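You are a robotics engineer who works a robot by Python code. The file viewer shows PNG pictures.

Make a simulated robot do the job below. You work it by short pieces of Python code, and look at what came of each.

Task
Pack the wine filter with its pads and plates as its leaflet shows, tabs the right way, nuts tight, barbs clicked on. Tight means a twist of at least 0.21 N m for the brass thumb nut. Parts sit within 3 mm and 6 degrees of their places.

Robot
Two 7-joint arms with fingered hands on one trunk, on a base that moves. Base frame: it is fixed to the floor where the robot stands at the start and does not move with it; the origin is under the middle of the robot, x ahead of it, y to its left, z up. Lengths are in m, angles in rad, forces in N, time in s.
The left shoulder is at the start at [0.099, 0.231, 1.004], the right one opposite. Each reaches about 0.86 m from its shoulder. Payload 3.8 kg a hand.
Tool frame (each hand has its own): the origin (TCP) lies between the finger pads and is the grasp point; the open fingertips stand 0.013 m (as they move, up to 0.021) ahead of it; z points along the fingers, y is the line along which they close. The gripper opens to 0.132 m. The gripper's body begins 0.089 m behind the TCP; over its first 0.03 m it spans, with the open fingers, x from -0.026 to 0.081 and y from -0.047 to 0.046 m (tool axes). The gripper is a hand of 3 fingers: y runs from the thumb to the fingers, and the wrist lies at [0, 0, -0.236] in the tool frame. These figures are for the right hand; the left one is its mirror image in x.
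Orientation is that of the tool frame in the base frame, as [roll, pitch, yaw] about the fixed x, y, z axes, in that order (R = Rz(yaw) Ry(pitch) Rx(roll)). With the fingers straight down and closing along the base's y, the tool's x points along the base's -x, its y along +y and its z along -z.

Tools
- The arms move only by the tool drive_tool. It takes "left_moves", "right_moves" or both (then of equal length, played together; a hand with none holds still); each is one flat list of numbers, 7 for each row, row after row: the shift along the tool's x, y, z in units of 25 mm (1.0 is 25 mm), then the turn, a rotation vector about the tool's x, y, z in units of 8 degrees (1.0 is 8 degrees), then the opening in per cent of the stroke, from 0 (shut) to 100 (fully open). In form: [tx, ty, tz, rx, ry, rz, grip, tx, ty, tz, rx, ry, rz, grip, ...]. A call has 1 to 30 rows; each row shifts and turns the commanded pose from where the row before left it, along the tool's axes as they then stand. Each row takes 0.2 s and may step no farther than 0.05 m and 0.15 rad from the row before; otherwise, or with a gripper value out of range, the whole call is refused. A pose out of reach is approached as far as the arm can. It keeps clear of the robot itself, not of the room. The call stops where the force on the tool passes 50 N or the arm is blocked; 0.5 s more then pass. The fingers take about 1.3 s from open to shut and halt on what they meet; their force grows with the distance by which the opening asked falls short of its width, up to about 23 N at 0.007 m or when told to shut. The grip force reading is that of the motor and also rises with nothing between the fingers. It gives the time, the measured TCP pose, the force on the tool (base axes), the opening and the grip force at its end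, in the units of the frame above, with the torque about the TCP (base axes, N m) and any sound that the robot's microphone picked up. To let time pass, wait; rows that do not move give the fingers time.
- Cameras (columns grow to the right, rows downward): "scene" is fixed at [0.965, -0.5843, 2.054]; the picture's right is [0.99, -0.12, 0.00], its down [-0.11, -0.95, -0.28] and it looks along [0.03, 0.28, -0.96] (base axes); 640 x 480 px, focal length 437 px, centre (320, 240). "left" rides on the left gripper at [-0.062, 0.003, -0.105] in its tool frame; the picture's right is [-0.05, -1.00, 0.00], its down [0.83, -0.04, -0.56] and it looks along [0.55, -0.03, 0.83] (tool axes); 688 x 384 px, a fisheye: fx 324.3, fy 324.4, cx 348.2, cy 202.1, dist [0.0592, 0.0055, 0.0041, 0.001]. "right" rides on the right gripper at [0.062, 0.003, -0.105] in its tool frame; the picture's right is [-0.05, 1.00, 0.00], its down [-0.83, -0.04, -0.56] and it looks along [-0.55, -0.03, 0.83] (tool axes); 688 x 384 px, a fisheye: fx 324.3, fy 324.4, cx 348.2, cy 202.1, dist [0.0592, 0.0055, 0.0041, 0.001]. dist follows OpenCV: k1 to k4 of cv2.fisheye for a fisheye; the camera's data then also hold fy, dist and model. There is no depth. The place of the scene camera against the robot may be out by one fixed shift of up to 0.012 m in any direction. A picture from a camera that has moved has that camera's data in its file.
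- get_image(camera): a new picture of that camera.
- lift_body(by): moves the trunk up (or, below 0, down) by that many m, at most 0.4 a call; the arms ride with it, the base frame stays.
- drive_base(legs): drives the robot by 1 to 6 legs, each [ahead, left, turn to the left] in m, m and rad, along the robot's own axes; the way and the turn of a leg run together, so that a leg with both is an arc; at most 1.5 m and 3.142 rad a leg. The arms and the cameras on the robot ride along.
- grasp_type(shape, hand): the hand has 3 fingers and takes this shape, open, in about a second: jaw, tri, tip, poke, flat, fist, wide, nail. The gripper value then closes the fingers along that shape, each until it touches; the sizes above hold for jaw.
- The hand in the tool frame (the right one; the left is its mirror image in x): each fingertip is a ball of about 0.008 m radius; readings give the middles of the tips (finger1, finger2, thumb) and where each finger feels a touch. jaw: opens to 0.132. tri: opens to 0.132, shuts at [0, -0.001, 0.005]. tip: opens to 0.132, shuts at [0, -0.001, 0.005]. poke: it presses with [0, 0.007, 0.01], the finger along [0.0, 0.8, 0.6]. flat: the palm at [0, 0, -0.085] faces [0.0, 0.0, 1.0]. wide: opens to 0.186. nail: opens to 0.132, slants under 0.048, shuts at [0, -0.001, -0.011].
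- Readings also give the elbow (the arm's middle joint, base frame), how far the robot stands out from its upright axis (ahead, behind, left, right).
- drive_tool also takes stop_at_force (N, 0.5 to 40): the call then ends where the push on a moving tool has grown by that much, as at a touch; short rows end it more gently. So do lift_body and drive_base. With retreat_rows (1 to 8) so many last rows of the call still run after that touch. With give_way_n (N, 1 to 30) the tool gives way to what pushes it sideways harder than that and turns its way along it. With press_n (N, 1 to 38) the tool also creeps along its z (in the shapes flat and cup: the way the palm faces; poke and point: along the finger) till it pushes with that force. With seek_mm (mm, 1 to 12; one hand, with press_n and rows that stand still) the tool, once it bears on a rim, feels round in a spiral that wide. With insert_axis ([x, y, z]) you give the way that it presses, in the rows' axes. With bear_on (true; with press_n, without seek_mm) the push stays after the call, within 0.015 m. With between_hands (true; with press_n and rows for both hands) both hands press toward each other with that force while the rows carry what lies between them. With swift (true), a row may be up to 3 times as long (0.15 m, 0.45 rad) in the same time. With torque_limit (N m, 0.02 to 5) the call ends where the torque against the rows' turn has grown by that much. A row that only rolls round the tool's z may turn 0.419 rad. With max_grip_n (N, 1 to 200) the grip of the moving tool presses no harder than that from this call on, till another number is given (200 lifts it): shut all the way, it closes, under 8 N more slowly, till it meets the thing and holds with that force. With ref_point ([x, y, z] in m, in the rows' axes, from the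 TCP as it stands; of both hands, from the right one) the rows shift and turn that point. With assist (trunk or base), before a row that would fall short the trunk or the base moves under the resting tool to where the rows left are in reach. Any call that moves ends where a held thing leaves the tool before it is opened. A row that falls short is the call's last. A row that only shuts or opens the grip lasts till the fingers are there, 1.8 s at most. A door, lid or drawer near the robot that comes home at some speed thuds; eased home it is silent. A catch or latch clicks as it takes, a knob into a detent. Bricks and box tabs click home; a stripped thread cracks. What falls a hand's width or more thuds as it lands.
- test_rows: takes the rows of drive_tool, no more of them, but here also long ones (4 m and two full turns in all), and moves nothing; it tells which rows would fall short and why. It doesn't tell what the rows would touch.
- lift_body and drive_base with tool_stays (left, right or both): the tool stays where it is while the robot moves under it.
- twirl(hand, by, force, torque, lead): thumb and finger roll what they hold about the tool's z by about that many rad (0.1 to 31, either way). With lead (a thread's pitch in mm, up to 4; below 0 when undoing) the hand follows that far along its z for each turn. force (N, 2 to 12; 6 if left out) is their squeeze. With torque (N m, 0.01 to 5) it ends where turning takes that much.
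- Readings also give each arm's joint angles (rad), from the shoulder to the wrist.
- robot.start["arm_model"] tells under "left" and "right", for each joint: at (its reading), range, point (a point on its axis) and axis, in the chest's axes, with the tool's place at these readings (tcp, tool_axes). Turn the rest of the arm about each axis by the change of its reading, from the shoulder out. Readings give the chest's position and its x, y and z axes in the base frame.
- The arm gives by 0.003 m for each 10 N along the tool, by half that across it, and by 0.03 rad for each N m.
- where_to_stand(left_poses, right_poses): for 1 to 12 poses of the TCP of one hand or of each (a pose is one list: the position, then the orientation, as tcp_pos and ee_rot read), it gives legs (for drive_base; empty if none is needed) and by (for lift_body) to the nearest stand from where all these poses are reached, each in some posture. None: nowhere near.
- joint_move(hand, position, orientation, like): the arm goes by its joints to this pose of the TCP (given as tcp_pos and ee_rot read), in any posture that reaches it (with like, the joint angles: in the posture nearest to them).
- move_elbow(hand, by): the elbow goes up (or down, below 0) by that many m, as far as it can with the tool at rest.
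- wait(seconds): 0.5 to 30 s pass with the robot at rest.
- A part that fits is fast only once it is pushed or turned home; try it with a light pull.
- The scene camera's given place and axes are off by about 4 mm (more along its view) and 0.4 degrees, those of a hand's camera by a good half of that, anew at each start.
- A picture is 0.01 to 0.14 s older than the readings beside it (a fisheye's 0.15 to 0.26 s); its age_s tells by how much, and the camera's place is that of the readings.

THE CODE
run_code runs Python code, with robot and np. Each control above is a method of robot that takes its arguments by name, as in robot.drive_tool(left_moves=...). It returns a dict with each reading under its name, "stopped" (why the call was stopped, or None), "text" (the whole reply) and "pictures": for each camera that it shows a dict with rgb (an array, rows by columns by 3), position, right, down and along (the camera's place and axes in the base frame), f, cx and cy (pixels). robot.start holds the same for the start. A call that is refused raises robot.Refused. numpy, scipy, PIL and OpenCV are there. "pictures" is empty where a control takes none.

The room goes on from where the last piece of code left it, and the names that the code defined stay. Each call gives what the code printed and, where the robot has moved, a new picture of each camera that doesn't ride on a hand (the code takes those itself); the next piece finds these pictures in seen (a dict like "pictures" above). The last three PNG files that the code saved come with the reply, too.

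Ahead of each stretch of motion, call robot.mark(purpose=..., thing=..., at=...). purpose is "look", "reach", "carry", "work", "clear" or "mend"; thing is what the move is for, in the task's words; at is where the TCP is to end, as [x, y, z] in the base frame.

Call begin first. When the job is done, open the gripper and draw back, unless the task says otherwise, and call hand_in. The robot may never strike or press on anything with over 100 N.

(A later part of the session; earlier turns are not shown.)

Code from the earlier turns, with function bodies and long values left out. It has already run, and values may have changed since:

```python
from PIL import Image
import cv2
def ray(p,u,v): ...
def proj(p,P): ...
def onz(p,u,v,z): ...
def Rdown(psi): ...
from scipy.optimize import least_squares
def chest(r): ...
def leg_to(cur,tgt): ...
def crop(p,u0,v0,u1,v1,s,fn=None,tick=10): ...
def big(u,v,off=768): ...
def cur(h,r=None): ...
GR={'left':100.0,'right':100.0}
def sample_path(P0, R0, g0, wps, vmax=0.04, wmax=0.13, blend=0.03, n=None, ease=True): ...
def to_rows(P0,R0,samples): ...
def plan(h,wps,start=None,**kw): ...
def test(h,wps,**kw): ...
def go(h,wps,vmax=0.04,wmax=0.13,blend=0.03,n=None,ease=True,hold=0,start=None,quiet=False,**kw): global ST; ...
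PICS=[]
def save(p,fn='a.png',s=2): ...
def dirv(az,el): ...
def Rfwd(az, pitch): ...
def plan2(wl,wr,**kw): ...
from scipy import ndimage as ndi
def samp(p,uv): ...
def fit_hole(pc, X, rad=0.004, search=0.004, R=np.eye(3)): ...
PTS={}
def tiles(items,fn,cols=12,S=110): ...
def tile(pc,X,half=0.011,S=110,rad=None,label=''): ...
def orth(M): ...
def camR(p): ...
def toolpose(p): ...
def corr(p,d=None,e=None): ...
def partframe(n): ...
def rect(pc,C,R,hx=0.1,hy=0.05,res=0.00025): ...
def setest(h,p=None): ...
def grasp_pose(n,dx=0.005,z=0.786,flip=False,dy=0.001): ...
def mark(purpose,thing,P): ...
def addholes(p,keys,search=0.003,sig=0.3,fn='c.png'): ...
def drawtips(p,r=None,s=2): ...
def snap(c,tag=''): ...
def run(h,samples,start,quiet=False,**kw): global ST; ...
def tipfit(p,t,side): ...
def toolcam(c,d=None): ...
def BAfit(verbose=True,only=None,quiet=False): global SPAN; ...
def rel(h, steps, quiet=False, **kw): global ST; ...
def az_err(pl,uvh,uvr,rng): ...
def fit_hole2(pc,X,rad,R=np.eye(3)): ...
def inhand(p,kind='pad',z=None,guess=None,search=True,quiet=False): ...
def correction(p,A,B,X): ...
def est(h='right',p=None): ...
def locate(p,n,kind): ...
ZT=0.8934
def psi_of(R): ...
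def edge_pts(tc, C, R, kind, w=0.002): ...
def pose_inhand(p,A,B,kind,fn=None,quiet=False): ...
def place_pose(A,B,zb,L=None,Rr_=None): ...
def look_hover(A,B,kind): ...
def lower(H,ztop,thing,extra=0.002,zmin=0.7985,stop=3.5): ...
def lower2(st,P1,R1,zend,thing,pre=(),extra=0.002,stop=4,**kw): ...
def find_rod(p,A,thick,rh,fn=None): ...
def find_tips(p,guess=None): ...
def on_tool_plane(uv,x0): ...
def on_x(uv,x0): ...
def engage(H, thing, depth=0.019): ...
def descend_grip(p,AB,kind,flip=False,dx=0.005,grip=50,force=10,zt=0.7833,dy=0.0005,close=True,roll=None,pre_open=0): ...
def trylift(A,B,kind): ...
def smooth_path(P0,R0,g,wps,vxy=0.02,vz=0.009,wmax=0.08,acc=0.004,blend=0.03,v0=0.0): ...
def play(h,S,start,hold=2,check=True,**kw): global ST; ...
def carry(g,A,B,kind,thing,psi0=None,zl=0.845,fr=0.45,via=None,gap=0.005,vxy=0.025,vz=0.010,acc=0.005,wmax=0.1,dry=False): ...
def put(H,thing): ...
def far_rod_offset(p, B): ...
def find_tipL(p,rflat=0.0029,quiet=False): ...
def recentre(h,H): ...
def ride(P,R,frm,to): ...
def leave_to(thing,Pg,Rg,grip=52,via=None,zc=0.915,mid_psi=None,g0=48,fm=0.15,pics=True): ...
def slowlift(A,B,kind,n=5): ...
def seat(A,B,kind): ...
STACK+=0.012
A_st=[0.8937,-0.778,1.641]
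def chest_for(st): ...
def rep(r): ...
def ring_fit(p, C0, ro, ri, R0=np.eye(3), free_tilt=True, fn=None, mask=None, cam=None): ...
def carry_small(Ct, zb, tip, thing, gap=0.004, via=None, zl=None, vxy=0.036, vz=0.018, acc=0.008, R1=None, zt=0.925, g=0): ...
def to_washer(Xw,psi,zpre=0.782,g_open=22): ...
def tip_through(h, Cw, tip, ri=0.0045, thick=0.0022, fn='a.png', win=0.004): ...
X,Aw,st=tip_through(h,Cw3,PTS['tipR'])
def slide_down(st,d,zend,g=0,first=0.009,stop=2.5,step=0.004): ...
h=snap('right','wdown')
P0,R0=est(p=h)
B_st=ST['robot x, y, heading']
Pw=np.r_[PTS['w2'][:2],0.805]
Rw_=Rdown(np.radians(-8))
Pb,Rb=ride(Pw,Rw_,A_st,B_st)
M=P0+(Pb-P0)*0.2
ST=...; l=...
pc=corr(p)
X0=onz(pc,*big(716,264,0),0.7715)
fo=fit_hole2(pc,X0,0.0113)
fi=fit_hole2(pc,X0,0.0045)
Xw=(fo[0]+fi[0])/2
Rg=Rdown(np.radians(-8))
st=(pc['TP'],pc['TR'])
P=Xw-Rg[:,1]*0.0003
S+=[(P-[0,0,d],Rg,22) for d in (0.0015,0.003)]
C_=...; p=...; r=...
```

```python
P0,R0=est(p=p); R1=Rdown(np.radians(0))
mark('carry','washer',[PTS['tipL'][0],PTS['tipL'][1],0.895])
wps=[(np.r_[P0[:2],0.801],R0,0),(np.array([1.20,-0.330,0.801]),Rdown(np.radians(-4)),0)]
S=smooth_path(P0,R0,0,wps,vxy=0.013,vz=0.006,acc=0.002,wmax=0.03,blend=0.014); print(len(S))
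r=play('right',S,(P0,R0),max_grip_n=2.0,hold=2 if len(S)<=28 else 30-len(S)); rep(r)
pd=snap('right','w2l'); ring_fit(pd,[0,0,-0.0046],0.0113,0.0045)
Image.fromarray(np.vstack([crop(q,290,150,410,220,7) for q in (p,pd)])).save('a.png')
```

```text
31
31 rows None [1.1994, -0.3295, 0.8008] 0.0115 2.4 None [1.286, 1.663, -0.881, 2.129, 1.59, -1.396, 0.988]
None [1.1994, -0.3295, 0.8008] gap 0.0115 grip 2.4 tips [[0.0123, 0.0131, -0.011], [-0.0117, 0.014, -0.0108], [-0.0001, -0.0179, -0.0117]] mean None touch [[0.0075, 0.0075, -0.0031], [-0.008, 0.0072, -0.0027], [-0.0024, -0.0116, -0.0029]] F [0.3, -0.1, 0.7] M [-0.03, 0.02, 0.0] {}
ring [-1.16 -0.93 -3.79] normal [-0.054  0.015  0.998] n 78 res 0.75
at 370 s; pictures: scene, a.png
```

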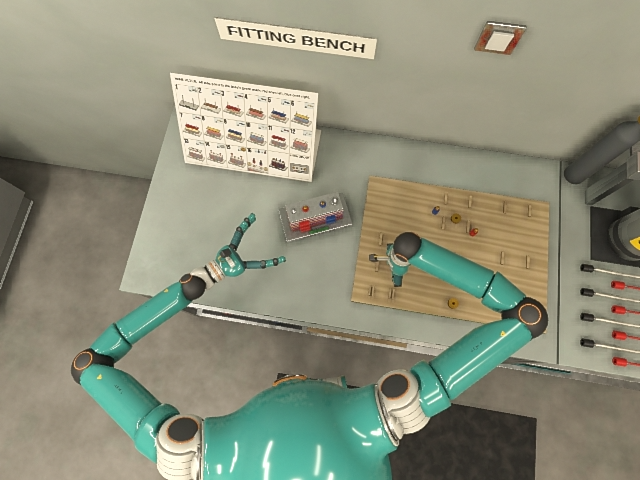

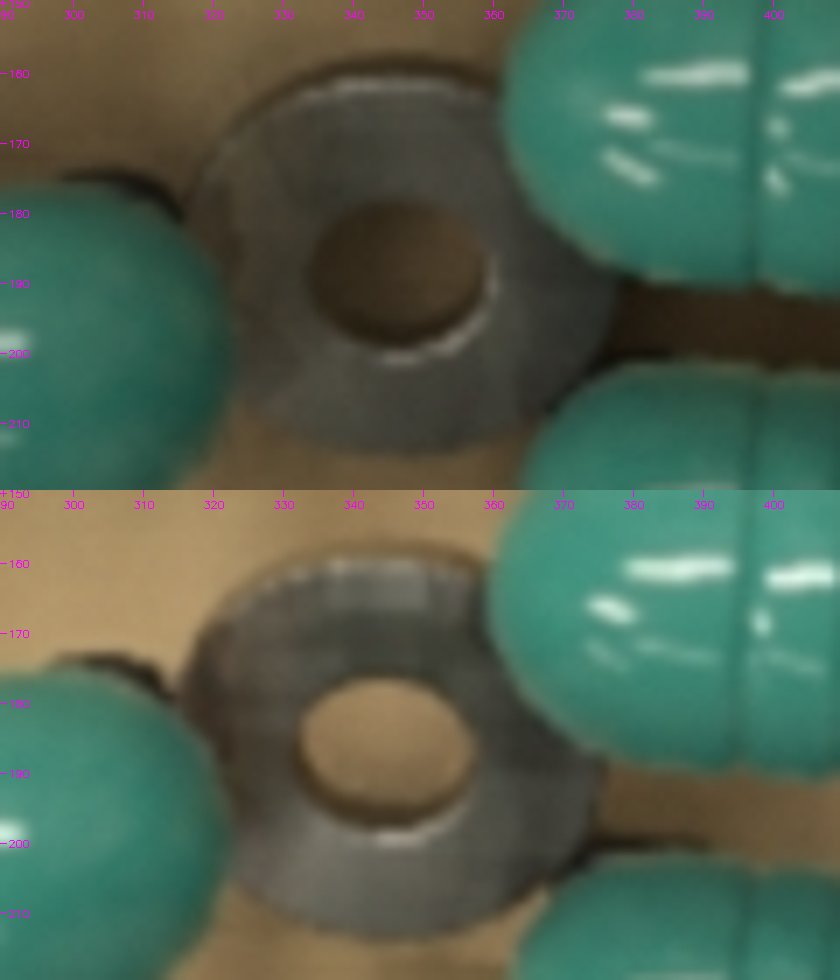

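```python
P0,R0=est(p=pd); R1=Rdown(np.radians(0))
Cw=np.array([-0.0007,-0.0009,-0.0046]); tip=PTS['tipL']+[0.0003,0.0005,0]
Pp=tip-R1@np.r_[Cw[:2],-0.002]+[0,0,0.0045]
wps=[(np.array([1.11,-0.275,0.828]),R0,0),(np.array([1.02,-0.218,0.886]),R1,0),(np.array([0.955,-0.166,0.903]),R1,0),(Pp+[0.004,-0.003,0.003],R1,0),(Pp,R1,0)]
S=smooth_path(P0,R0,0,wps,vxy=0.014,vz=0.007,acc=0.0025,wmax=0.03,blend=0.012); print(len(S))
r=play('right',S,(P0,R0)); rep(r)
h=snap('right','whover'); l=snap('left','whover'); Cw2,Rw2=ring_fit(h,Cw,0.0113,0.0045)
tc=toolcam('right'); Cw3=tc['position']+(Cw2-tc['position'])*(-0.0046-tc['position'][2])/(Cw2[2]-tc['position'][2]); print(Cw3)
X,Aw,st=tip_through(h,Cw3,PTS['tipL']); crop(l,260,30,360,120,10,'b.png')
```

```text
30
32 rows None [0.9282, -0.1452, 0.8945] 0.0109 2.1 [-0.23, 0.18, 0.28] [1.965, 0.653, -1.038, 1.075, 1.445, -1.784, 0.909]
None [0.9282, -0.1452, 0.8945] gap 0.0109 grip 2.1 tips [[0.0117, 0.0122, -0.0097], [-0.0116, 0.0139, -0.0101], [-0.0001, -0.0179, -0.0117]] mean [-0.23, 0.18, 0.28] touch [[0.0074, 0.0073, -0.0026], [-0.0075, 0.0078, -0.0029], [-0.0002, -0.0109, -0.0035]] F [-0.6, -0.3, -0.1] M [0.01, 0.03, -0.02] {}
ring [-0.65 -0.67 -4.67] normal [ 0.007 -0.017  1.   ] n 75 res 0.85
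[-0.0007 -0.0007 -0.0046]
tip - expected [-0.1  0.2  0. ] tip - hole (tool) [0.81 0.3  5.81] score 76.6
at 377 s; pictures: scene, a.png, b.png
```

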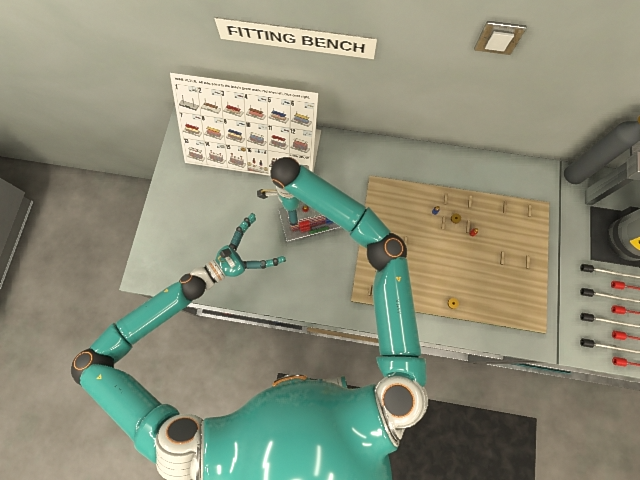

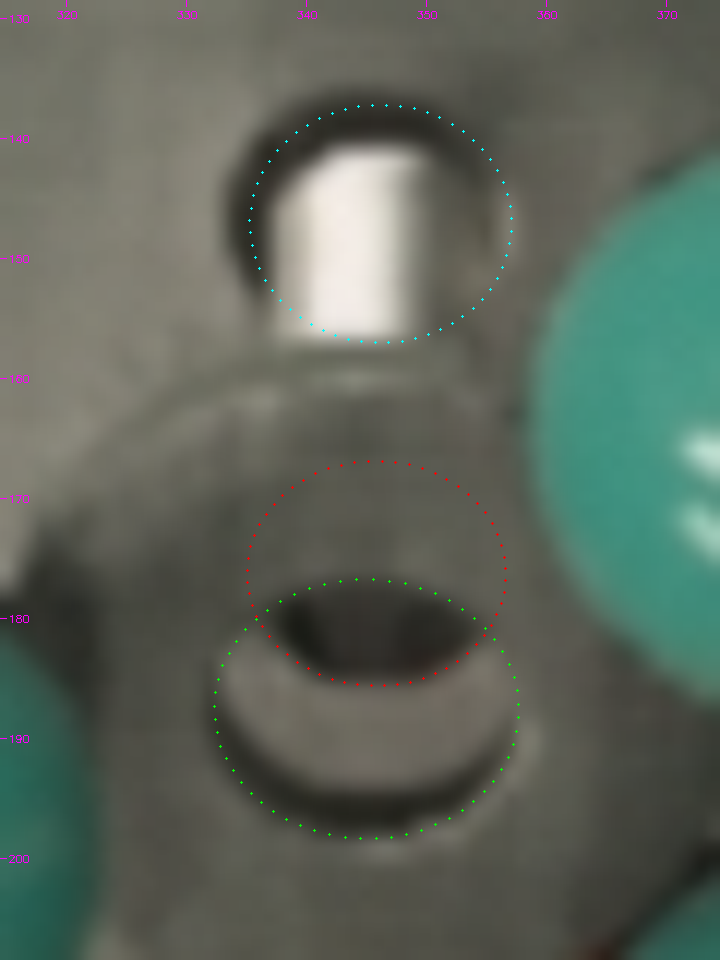

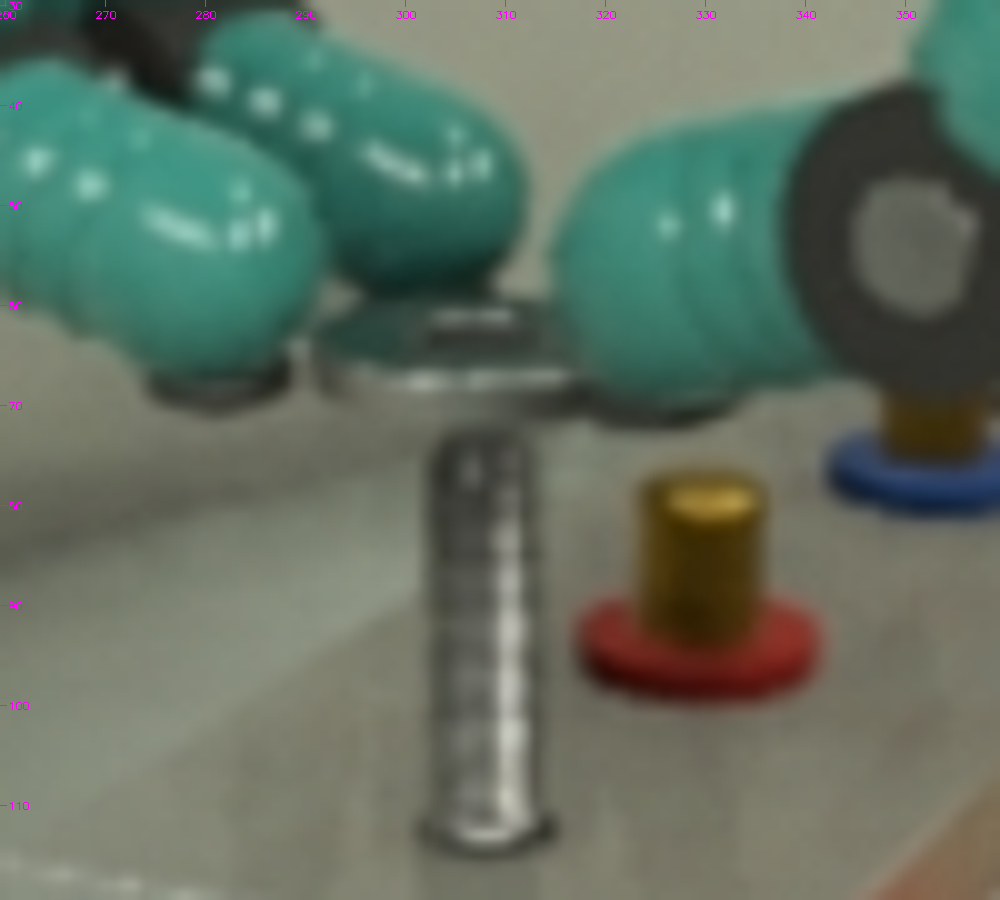

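```python
d=st[1]@np.array([-0.0002,0.0001,0])
r=slide_down(st,d,0.8645)
h=snap('right','wdown'); l=snap('left','wdown')
crop(h,280,130,420,260,7,'a.png'); crop(l,260,50,360,140,10,'b.png')
```

```text
None [0.9286, -0.144, 0.8655] gap 0.0109 grip 2.3 tips [[0.0117, 0.0122, -0.0097], [-0.0116, 0.0139, -0.0101], [-0.0001, -0.0179, -0.0117]] mean None touch [[0.0066, 0.0067, -0.0033], [-0.0062, 0.0091, -0.0031], [0.0004, -0.011, -0.0033]] F [0.8, 1.1, 0.3] M [0.02, -0.02, 0.0] {}
at 380 s; pictures: scene, a.png, b.png
```

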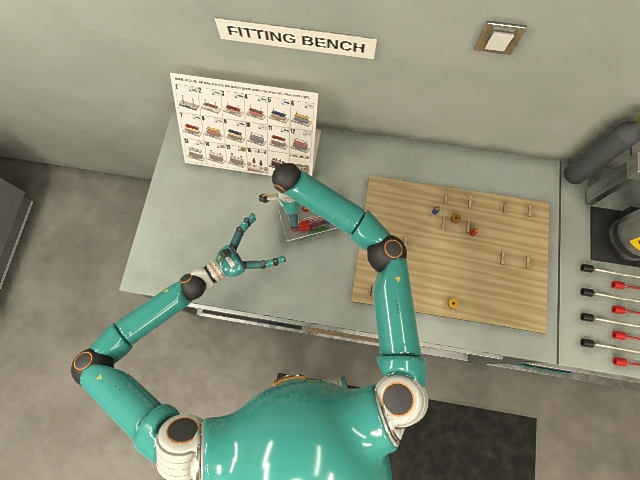

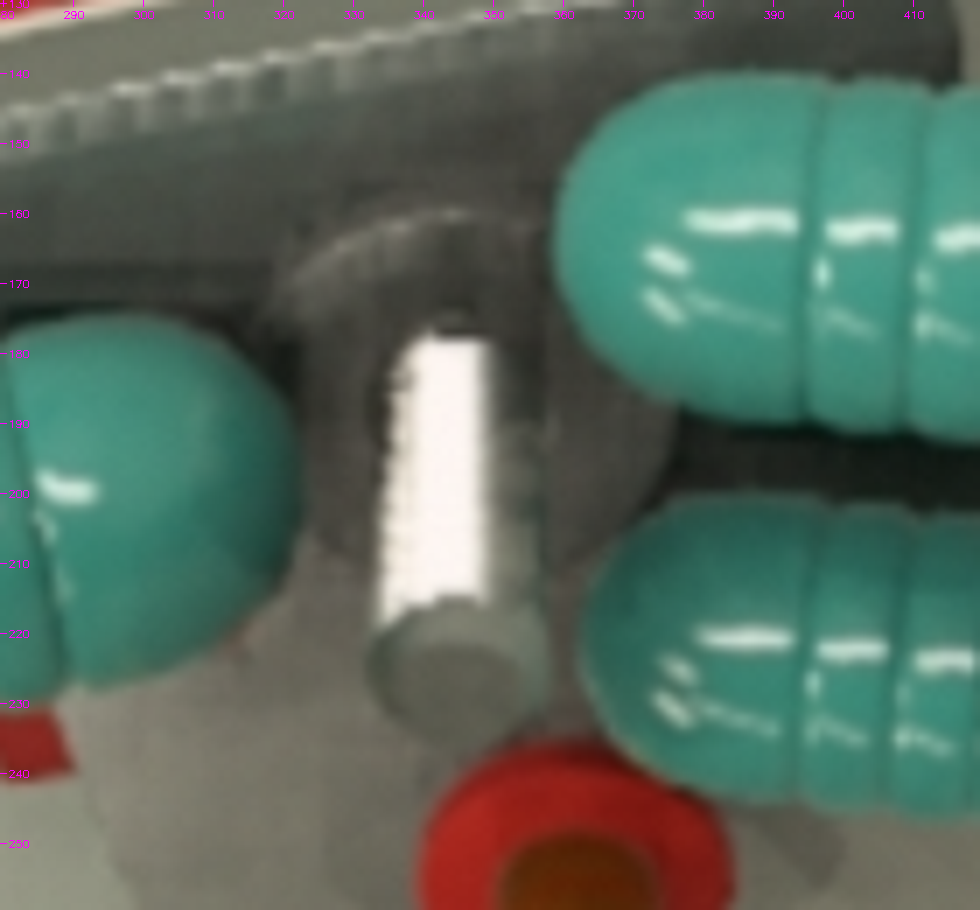

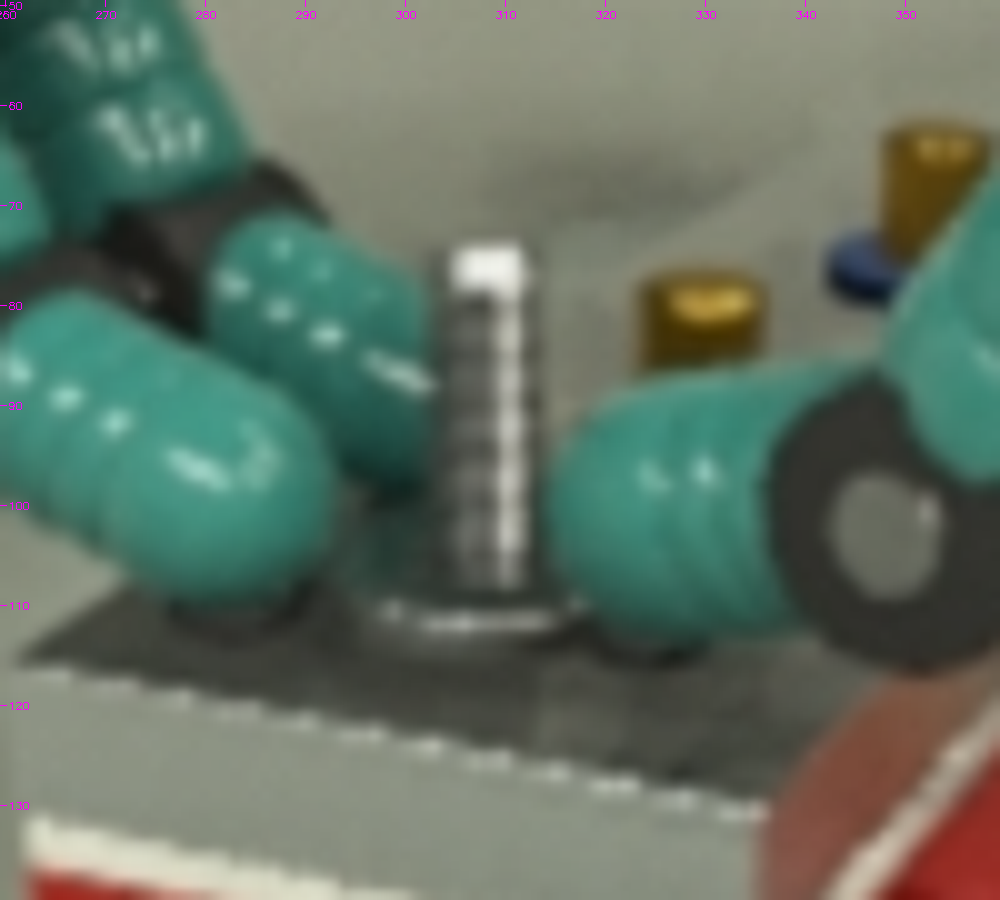

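```python
P0,R0=est(p=h)
mark('clear','washer',[P0[0],P0[1],0.905])
r=rel('right',[(0,0,0,22)],quiet=True,max_grip_n=5)
PTS['nut2']=np.array([1.3595,-0.4545,0.786])
Pn=np.r_[PTS['nut2'][:2],0.822]; Rn=Rdown(np.radians(8.44))
M=P0+(Pn-P0)*0.3; M[2]=0.908
S=smooth_path(P0,R0,22,[(np.r_[P0[:2],0.915],R0,22),(M,R0,26),(Pn,Rn,70)],vxy=0.042,vz=0.03,wmax=0.13,acc=0.012,blend=0.018)
mark('reach','thumb nut',np.r_[Pn[:2],0.786])
r=play('right',S,(P0,R0),hold=0)
r=robot.grasp_type(shape='tip',hand='right'); ST=r; GR['right']=100; rep(r)
p=snap('right','n2pre'); save(p,'a.png'); l=snap('left','L'); crop(l,280,30,400,130,9,'b.png',tick=0)
# thread pitch from an earlier close picture of the far rod
q=[x for x in PICS if x['tag']=='down' and x['cam']=='right'][-2]; crop(q,335,290,380,384,10,'c.png')
```

```text
19 rows None [1.361, -0.4533, 0.8197] 0.0903 0.0 None [1.262, 2.356, -1.304, 2.227, 1.897, -0.948, 0.101]
None [1.3607, -0.453, 0.8197] gap 0.1314 grip 0.2 tips [[0.0123, 0.0737, 0.0047], [-0.0118, 0.0746, 0.005], [-0.0003, -0.0752, 0.004]] mean None touch None F [-0.8, 0.4, 0.2] M [0.02, 0.02, -0.01] {}
at 387 s; pictures: scene, a.png, b.png, c.png
```

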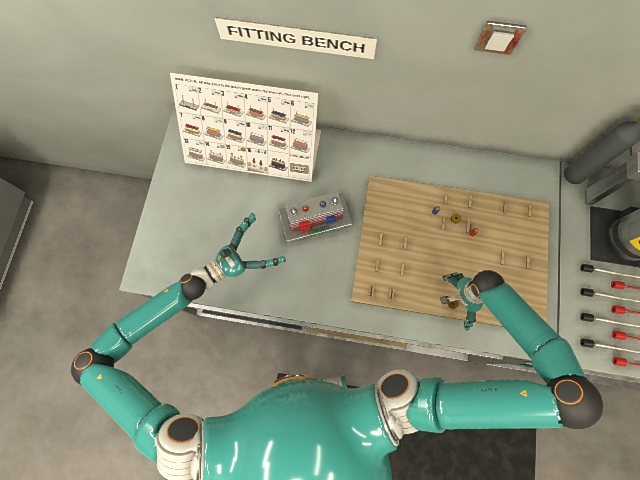

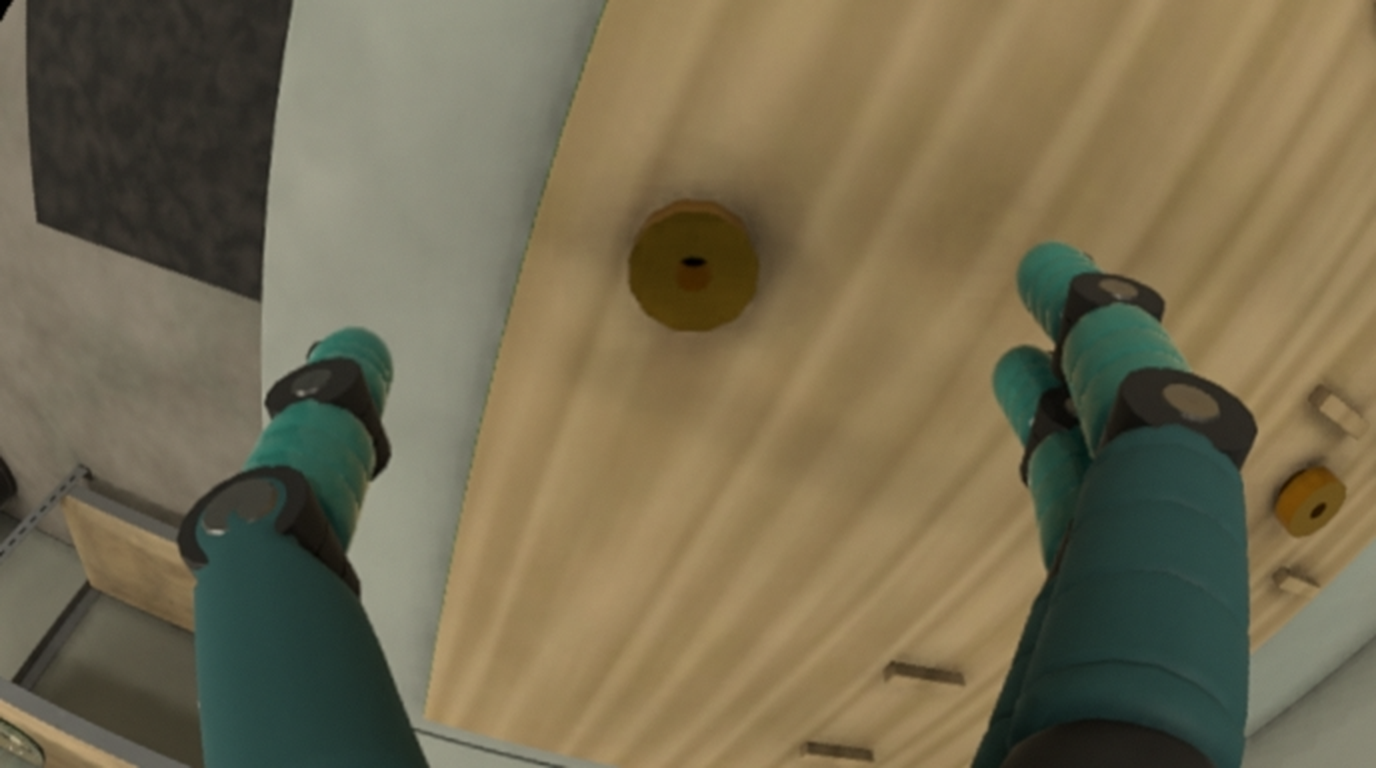

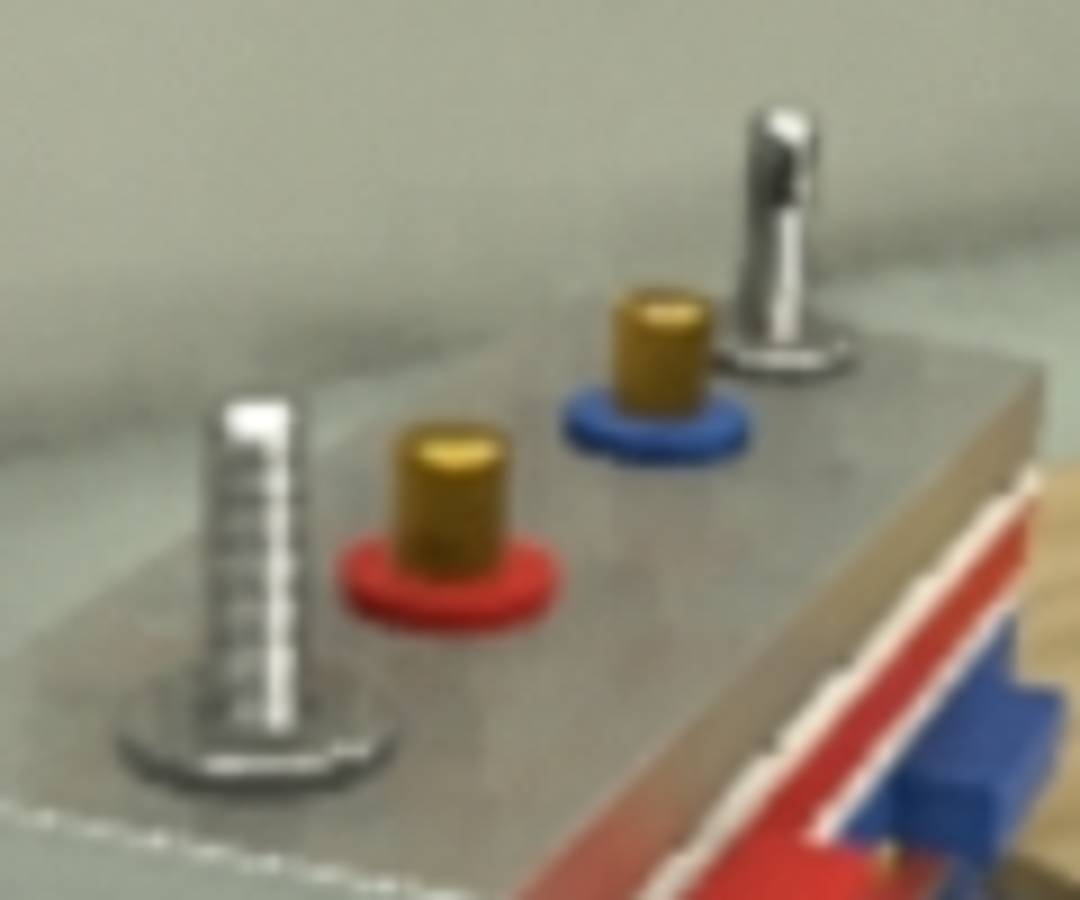

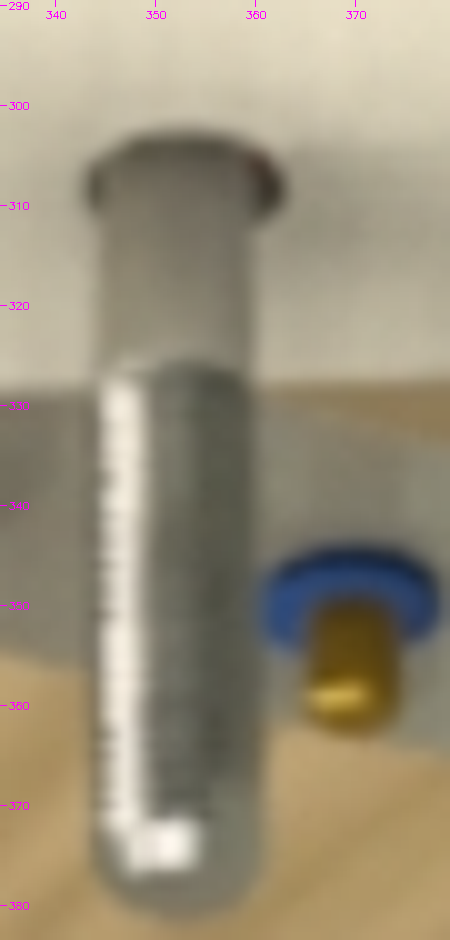

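```python
def nut_fit(p,C0,cam=None,R=np.eye(3),fn=None,up=-1):
    # 12-gon head: centre of the top face from the far outline and the hole, height fixed
    tc=dict(toolcam('right') if cam is None else cam); tc['rgb']=p['rgb']; c=tc['position']; C=np.array(C0,float)
    rgb=p['rgb'].astype(float); teal=ndi.binary_dilation((rgb[...,1]>rgb[...,0]*1.35+5),iterations=4)
    ang=np.linspace(0,2*np.pi,72,endpoint=False); tow=(c-C); tow=tow-R[:,2]*(tow@R[:,2]); tow/=np.linalg.norm(tow)
    for w in (0.0025,0.0012,0.0008):
        E=[]
        for rad in (0.0153,0.00415):
            for a in ang:
                d=R[:,0]*np.cos(a)+R[:,1]*np.sin(a); ww=min(w,0.0015) if rad<0.01 else w; tt=np.arange(-ww,ww+1e-9,0.00004); uv=proj(tc,C+np.outer(rad+tt,d))
                if teal[np.clip(uv[:,1].round().astype(int),0,383),np.clip(uv[:,0].round().astype(int),0,687)].any(): continue
                if rad>0.01 and d@tow>0.3 and w>0.002: continue
                s=ndi.gaussian_filter1d(samp(tc,uv),3,axis=0); g=np.linalg.norm(np.gradient(s,axis=0),axis=1); j=g[3:-3].argmax()+3
                if g[j]<0.2 or j<=3 or j>=len(g)-4: continue
                E.append((uv[j],rad))
        D=np.array([ray(tc,*e[0]) for e in E]); RA=np.array([e[1] for e in E]); n=R[:,2]
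        Y=c+D*(((C-c)@n)/(D@n))[:,None]
        f=lambda x:np.r_[(np.linalg.norm(Y-C-R[:,:2]@x[:2],axis=1)-RA*(1+x[2]))/0.00015]
        s=least_squares(f,np.zeros(3),loss='soft_l1',x_scale=[0.001,0.001,0.01]); C=C+R[:,:2]@s.x[:2]
    print('nut',np.round(C*1000,2),'scale',round(1+s.x[2],4),'n',len(E),'res',round(float(np.median(np.abs(s.fun))),2))
    if fn:
        u,v=proj(tc,C); u0,v0=int(u)-70,int(v)-65; im=crop(p,u0,v0,u0+140,v0+120,7)
        for rad in (0.0153,0.00415):
            for q in proj(tc,C+rad*(1+s.x[2])*(np.outer(np.cos(ang),R[:,0])+np.outer(np.sin(ang),R[:,1]))): cv2.circle(im,(int((q[0]-u0+.5)*7),int((q[1]-v0+.5)*7)),1,(0,255,255),-1)
        Image.fromarray(im).save(fn)
    return C,1+s.x[2]
def pick_nut(p,X0,psi,force=9,zt=0.7856):
    pc=corr(p); Xn,sc=nut_fit(p,X0,cam=pc,fn='b.png'); R=Rdown(psi); st=(pc['TP'],pc['TR'])
    P=Xn-R[:,1]*0.0012; P[2]=zt; S=[]; g0=GR['right']
    gs=[85,70,55,42,34,34,34,34,34,34] if g0>60 else [34]*7
    n=len(gs)-2
    for i,g_ in enumerate(gs):
        f=min((i+1)/n,1); fz=f**1.5 if g0>60 else f; Q=st[0]+(P-st[0])*min(f*1.7,1); Q[2]=st[0][2]+(P[2]-st[0][2])*fz; S.append((Q,R,g_))
    r=run('right',S,st,stop_at_force=3,quiet=True); rep(r)
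    q=snap('right','npre2'); C,sc=nut_fit(q,[0,0.0012,-0.0004])
    return r,q,C
r,q,C=pick_nut(p,onz(corr(p),*big(694,274,0),0.786),np.radians(8.44))
if not r['stopped'] and np.hypot(C[0],C[1]-0.0012)<0.003:
    r=rel('right',[(0,0,0,0)],max_grip_n=9,quiet=True)
    for k in range(3):
        if r['right_grasp_force']<7: r=rel('right',[(0,0,0,0)]*2,quiet=True)
    rep(r); g=snap('right','ngrip'); Cn,sc=nut_fit(g,C,fn='a.png')
```

```text
nut [1358.8  -454.01  786.  ] scale 0.9767 n 144 res 1.17
None [1.3593, -0.454, 0.7851] gap 0.0452 grip 0.0 tips [[0.012, 0.0297, 0.0045], [-0.0118, 0.0302, 0.0053], [-0.0006, -0.0322, 0.0042]] mean [0.38, 0.13, 0.12] touch None F [0.1, -0.8, 1.3] M [0.01, 0.02, 0.03] {}
nut [ 0.79  0.09 -0.4 ] scale 0.9838 n 144 res 1.27
None [1.3593, -0.454, 0.7851] gap 0.0222 grip 6.5 tips [[0.0122, 0.0195, 0.005], [-0.0124, 0.0187, 0.0051], [-0.0003, -0.0198, 0.004]] mean [-0.05, -0.06, -0.12] touch [[0.0086, 0.0149, 0.004], [-0.0084, 0.014, 0.005], [-0.0006, -0.0121, 0.0045]] F [-0.1, -0.2, 0.3] M [-0.02, -0.01, 0.0] {}
nut [ 0.87  1.76 -0.4 ] scale 0.9871 n 113 res 1.37
at 392 s; pictures: scene, b.png, a.png
```

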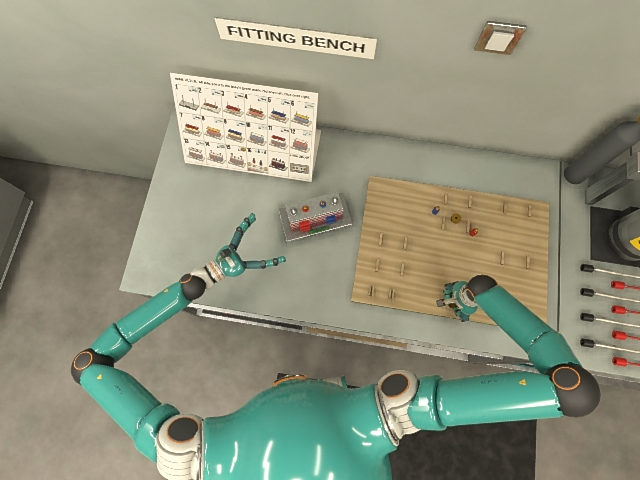

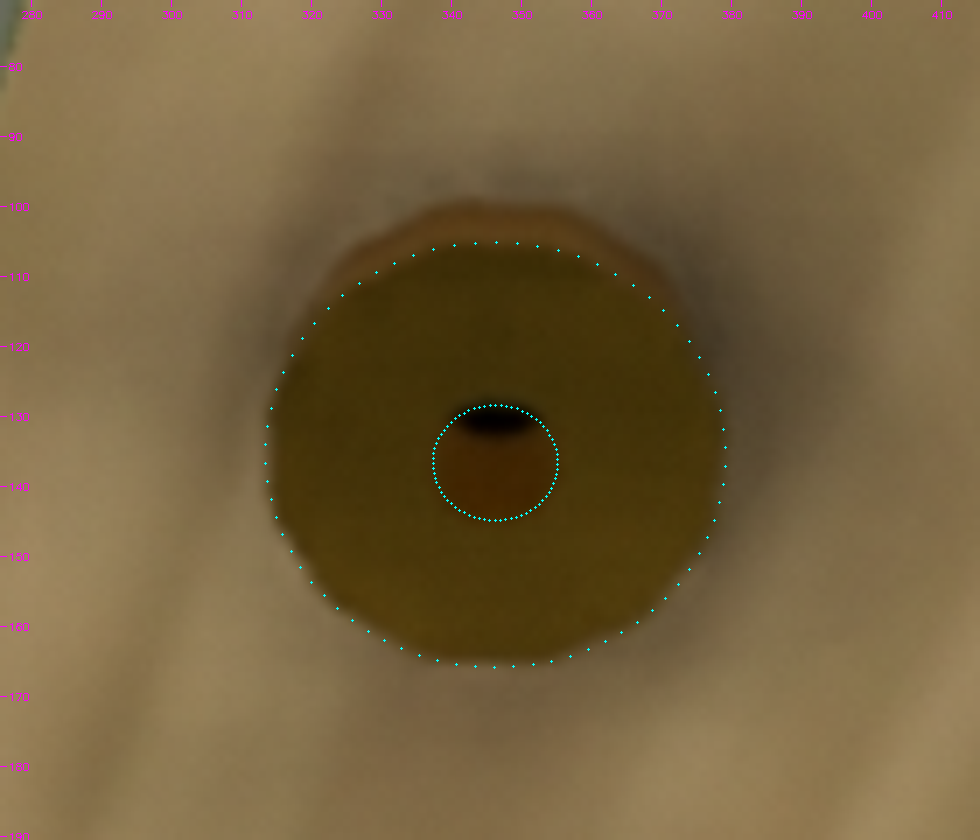

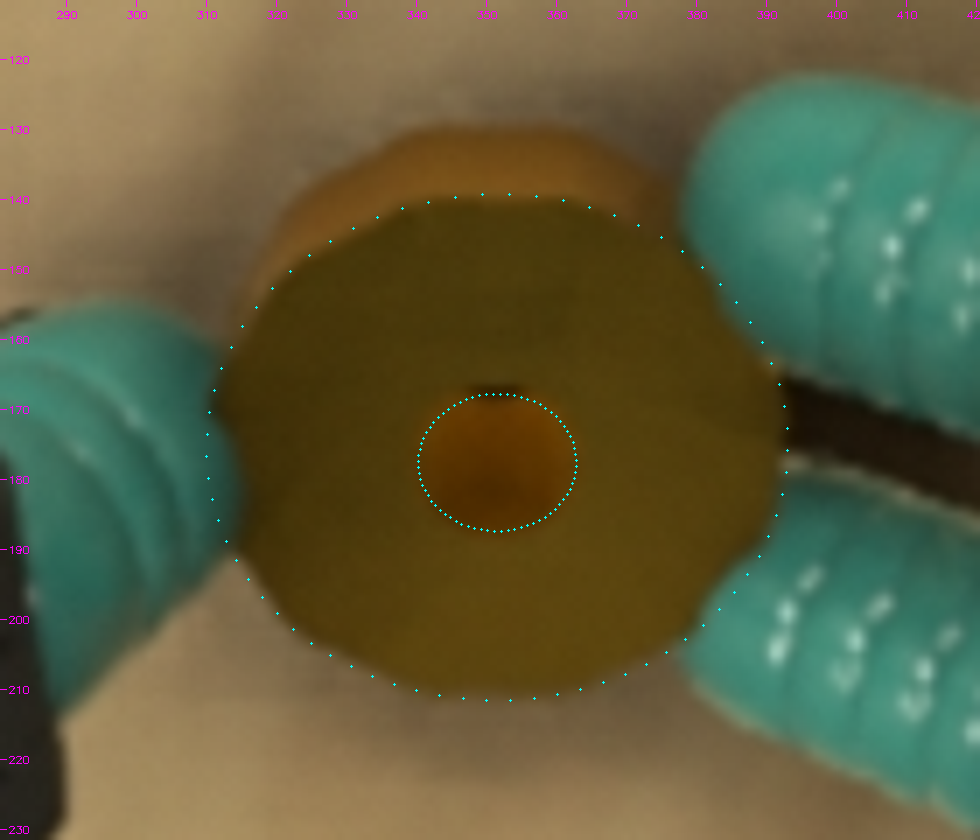

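```python
Cn=np.array([-0.0001,0.00175,0.0013]); NUTH=0.014
def carry_nut(Cn,tip,psi1=np.radians(190),gap=0.043,zl=0.82):
    P0,R0=est(); R1=Rdown(psi1); Pp=tip-R1@(Cn+[0,0,NUTH])+[0,0,gap]; ps0=psi_of(R0)
    wps=[(np.r_[P0[:2],zl],R0,0)]
    for f,z in ((0.3,0.885),(0.62,0.94),(0.95,Pp[2]+0.006)):
        Q=P0+(Pp-P0)*f; Q[2]=z; wps.append((Q,Rdown(ps0+(psi1-ps0)*min(f/0.95,1)),0))
    wps.append((Pp,R1,0))
    S=smooth_path(P0,R0,0,wps,vxy=0.034,vz=0.016,acc=0.008,wmax=0.145,blend=0.02); print(len(S))
    mark('carry','thumb nut',tip+[0,0,0.012])
    return play('right',S,(P0,R0),hold=2)
def find_tip(p,g0,fn='a.png',win=0.003):
    pc=corr(p); ang=np.linspace(0,2*np.pi,48,endpoint=False); D=np.stack([np.cos(ang),np.sin(ang),0*ang],1); rflat=0.0029
    g=np.arange(-win,win,0.0001); GX,GY=np.meshgrid(g,g); C=np.stack([g0[0]+GX,g0[1]+GY,np.full_like(GX,ZT)],-1).reshape(-1,3)
    S=lambda rad: samp(pc,proj(pc,C[:,None]+D*rad))
    s0,s1,s2=S(rflat-0.0014),S(rflat-0.0005),S(rflat+0.0005)
    f=lambda a,b: np.sqrt(np.linalg.norm(a-b,axis=-1)).mean(1)
    sc=f(s2,s1)-f(s1,s0); X=C[sc.argmax()]
    u,v=proj(pc,X); u0=int(u)-35; v0=max(int(v)-50,0); im=crop(p,u0,v0,u0+70,v0+75,12,tick=5)
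    for Q,col in ((X+D*rflat,(0,255,255)),(np.r_[X[:2],STACK+0.0022]+D*0.0113,(255,255,0))):
        for w in proj(pc,Q): cv2.circle(im,(int((w[0]-u0+.5)*12),int((w[1]-v0+.5)*12)),1,col,-1)
    Image.fromarray(im).save(fn); print('tip minus expected',np.round((X-g0)*1000,2),round(float(sc.max()),1))
    return X,(pc['TP'],pc['TR'])
r=carry_nut(Cn,PTS['tipL']+[0,0.0003,0]); rep(r)
h=snap('right','nhover'); l=snap('left','nhover')
C2,sc=nut_fit(h,Cn,fn='b.png'); X,st=find_tip(h,PTS['tipL']); crop(l,250,0,370,120,8,'c.png')
print('tip - nut axis (tool)',np.round((st[1].T@(X-st[0])-C2)*1000,2))
```

```text
28
30 rows None [0.9236, -0.1449, 0.9522] 0.0231 9.0 [-0.1, -0.04, -0.63] [2.14, 0.67, -1.164, 1.005, 1.597, -1.799, -2.426]
None [0.9236, -0.1449, 0.9522] gap 0.0231 grip 9.0 tips [[0.0122, 0.0195, 0.005], [-0.0124, 0.0187, 0.0051], [0.0002, -0.0196, 0.0037]] mean [-0.1, -0.04, -0.63] touch [[0.0087, 0.0139, 0.0049], [-0.0073, 0.0142, 0.005], [-0.0001, -0.0131, 0.003]] F [0.2, 0.7, -1.3] M [0.01, -0.02, 0.0] {}
nut [-0.22  2.08  1.3 ] scale 1.0083 n 116 res 0.77
tip minus expected [0.3 0.6 0. ] 4.8
tip - nut axis (tool) [ 4.64 -1.57 57.75]
at 398 s; pictures: scene, b.png, a.png, c.png
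```

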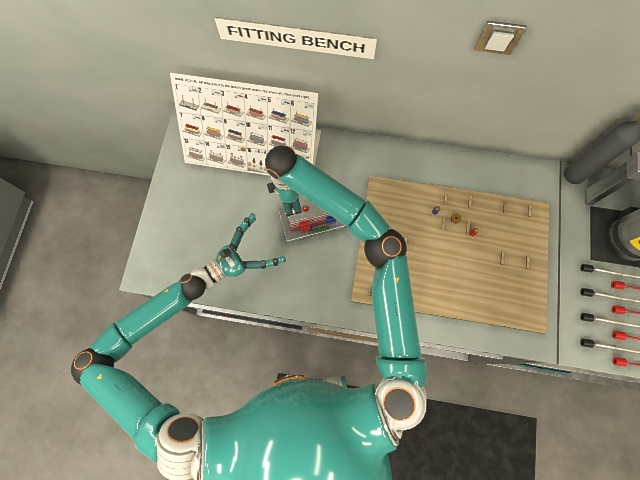

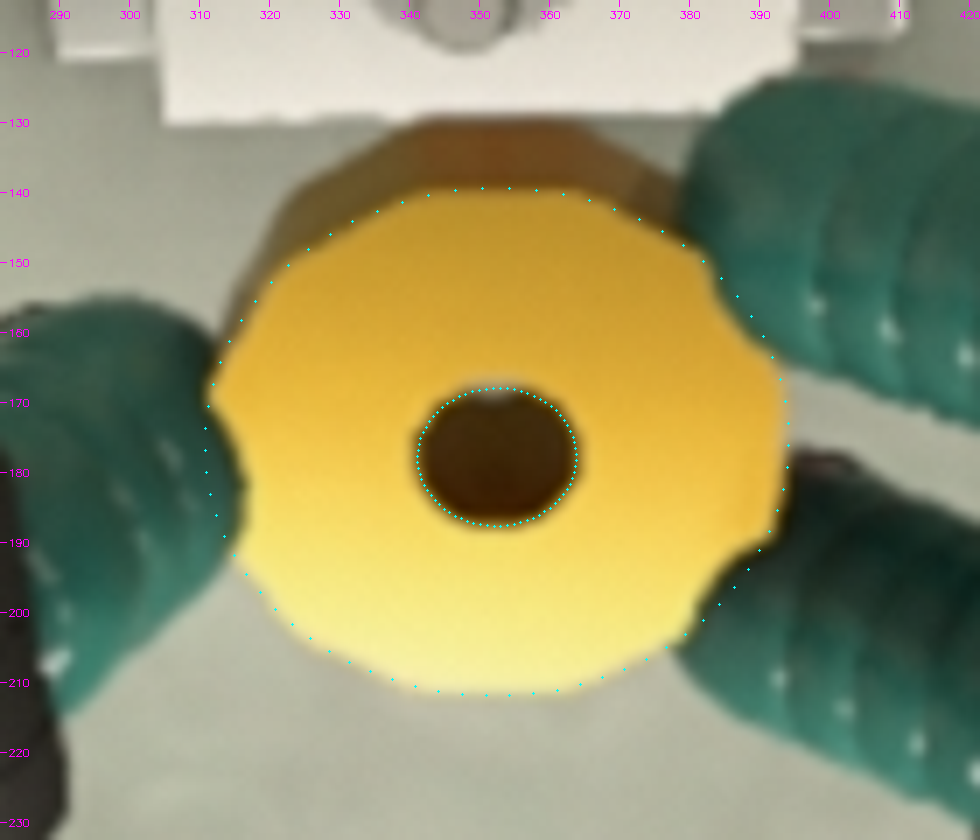

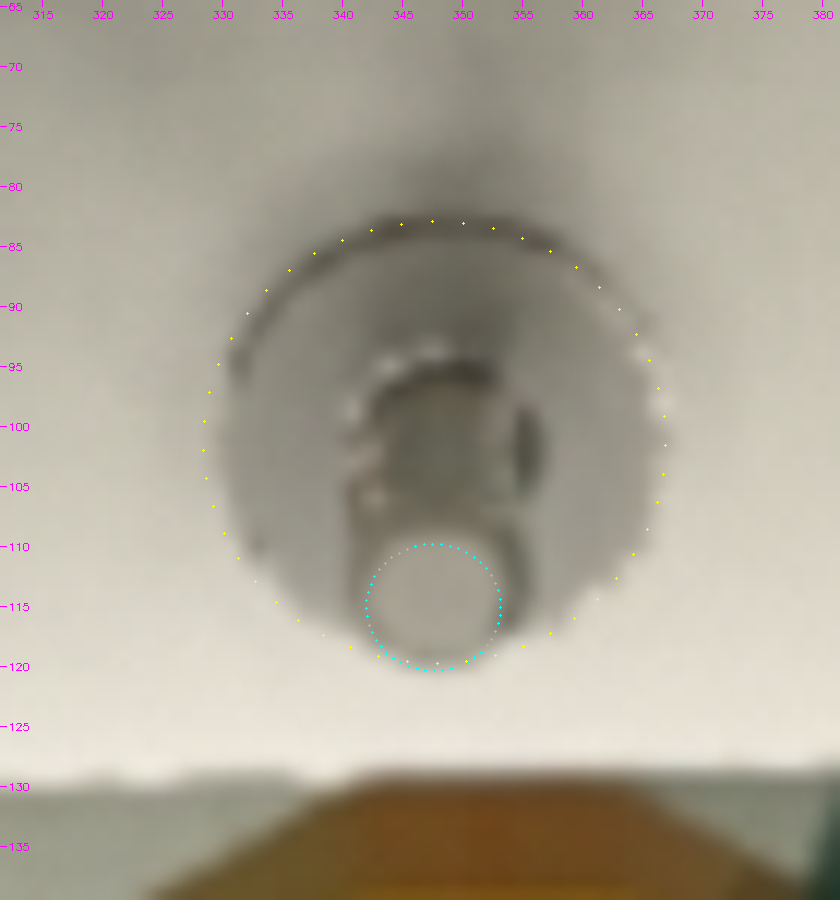

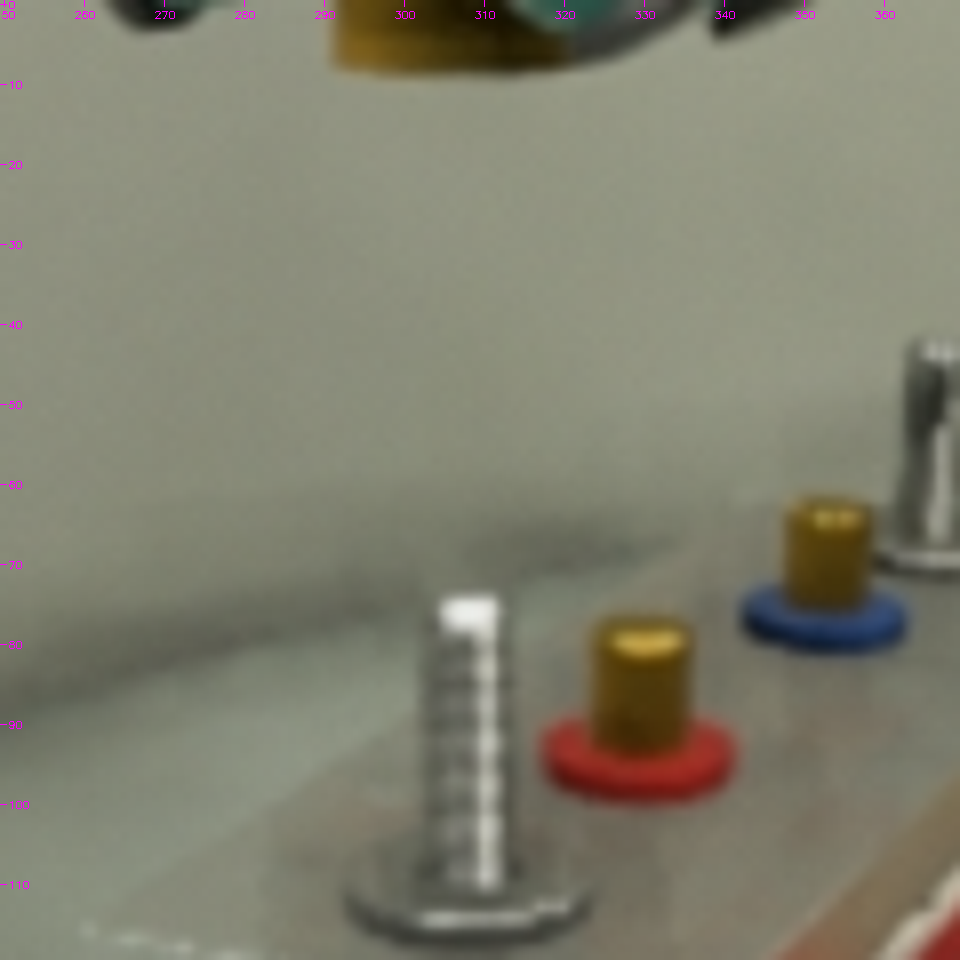

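```python
Cn=C2.copy(); print('tool z',st[1][:,2])
R1=Rdown(psi_of(st[1])); P1=X-R1@(Cn+[0,0,NUTH])+[0,0,0.003]
S=[]
for f in (0.1,0.3,0.55,0.8,0.95,1,1,1):
    Q=st[0]+(P1-st[0])*min(f*1.8,1); Q[2]=st[0][2]+(P1[2]-st[0][2])*f; S.append((Q,R1,0))
r=run('right',S,st,quiet=True); rep(r); print(r['right_ee_rot'])
h=snap('right','nlow'); l=snap('left','nlow'); pc=corr(h)
Nw=pc['TP']+pc['TR']@(Cn+[0,0,NUTH]); print('nut bottom - tip',np.round((Nw-X)*1000,2),'axis',pc['TR'][:,2])
crop(l,260,25,360,120,10,'a.png'); crop(h,290,90,420,220,7,'b.png'); TIPX=X
```

```text
tool z [ 0.0016  0.0022 -1.    ]
None [0.9287, -0.1434, 0.9098] gap 0.0231 grip 8.7 tips [[0.0122, 0.0195, 0.005], [-0.0124, 0.0187, 0.0051], [0.0002, -0.0196, 0.0037]] mean [-0.44, -0.55, -0.67] touch [[0.0094, 0.0139, 0.0047], [-0.0072, 0.0139, 0.005], [-0.0007, -0.0128, 0.0047]] F [-0.7, -0.3, 0.9] M [0.02, 0.01, 0.01] {}
[3.138, -0.001, 0.178]
nut bottom - tip [ 0.91 -0.85  1.  ] axis [ 0.0023 -0.0027 -1.    ]
at 400 s; pictures: scene, a.png, b.png
```

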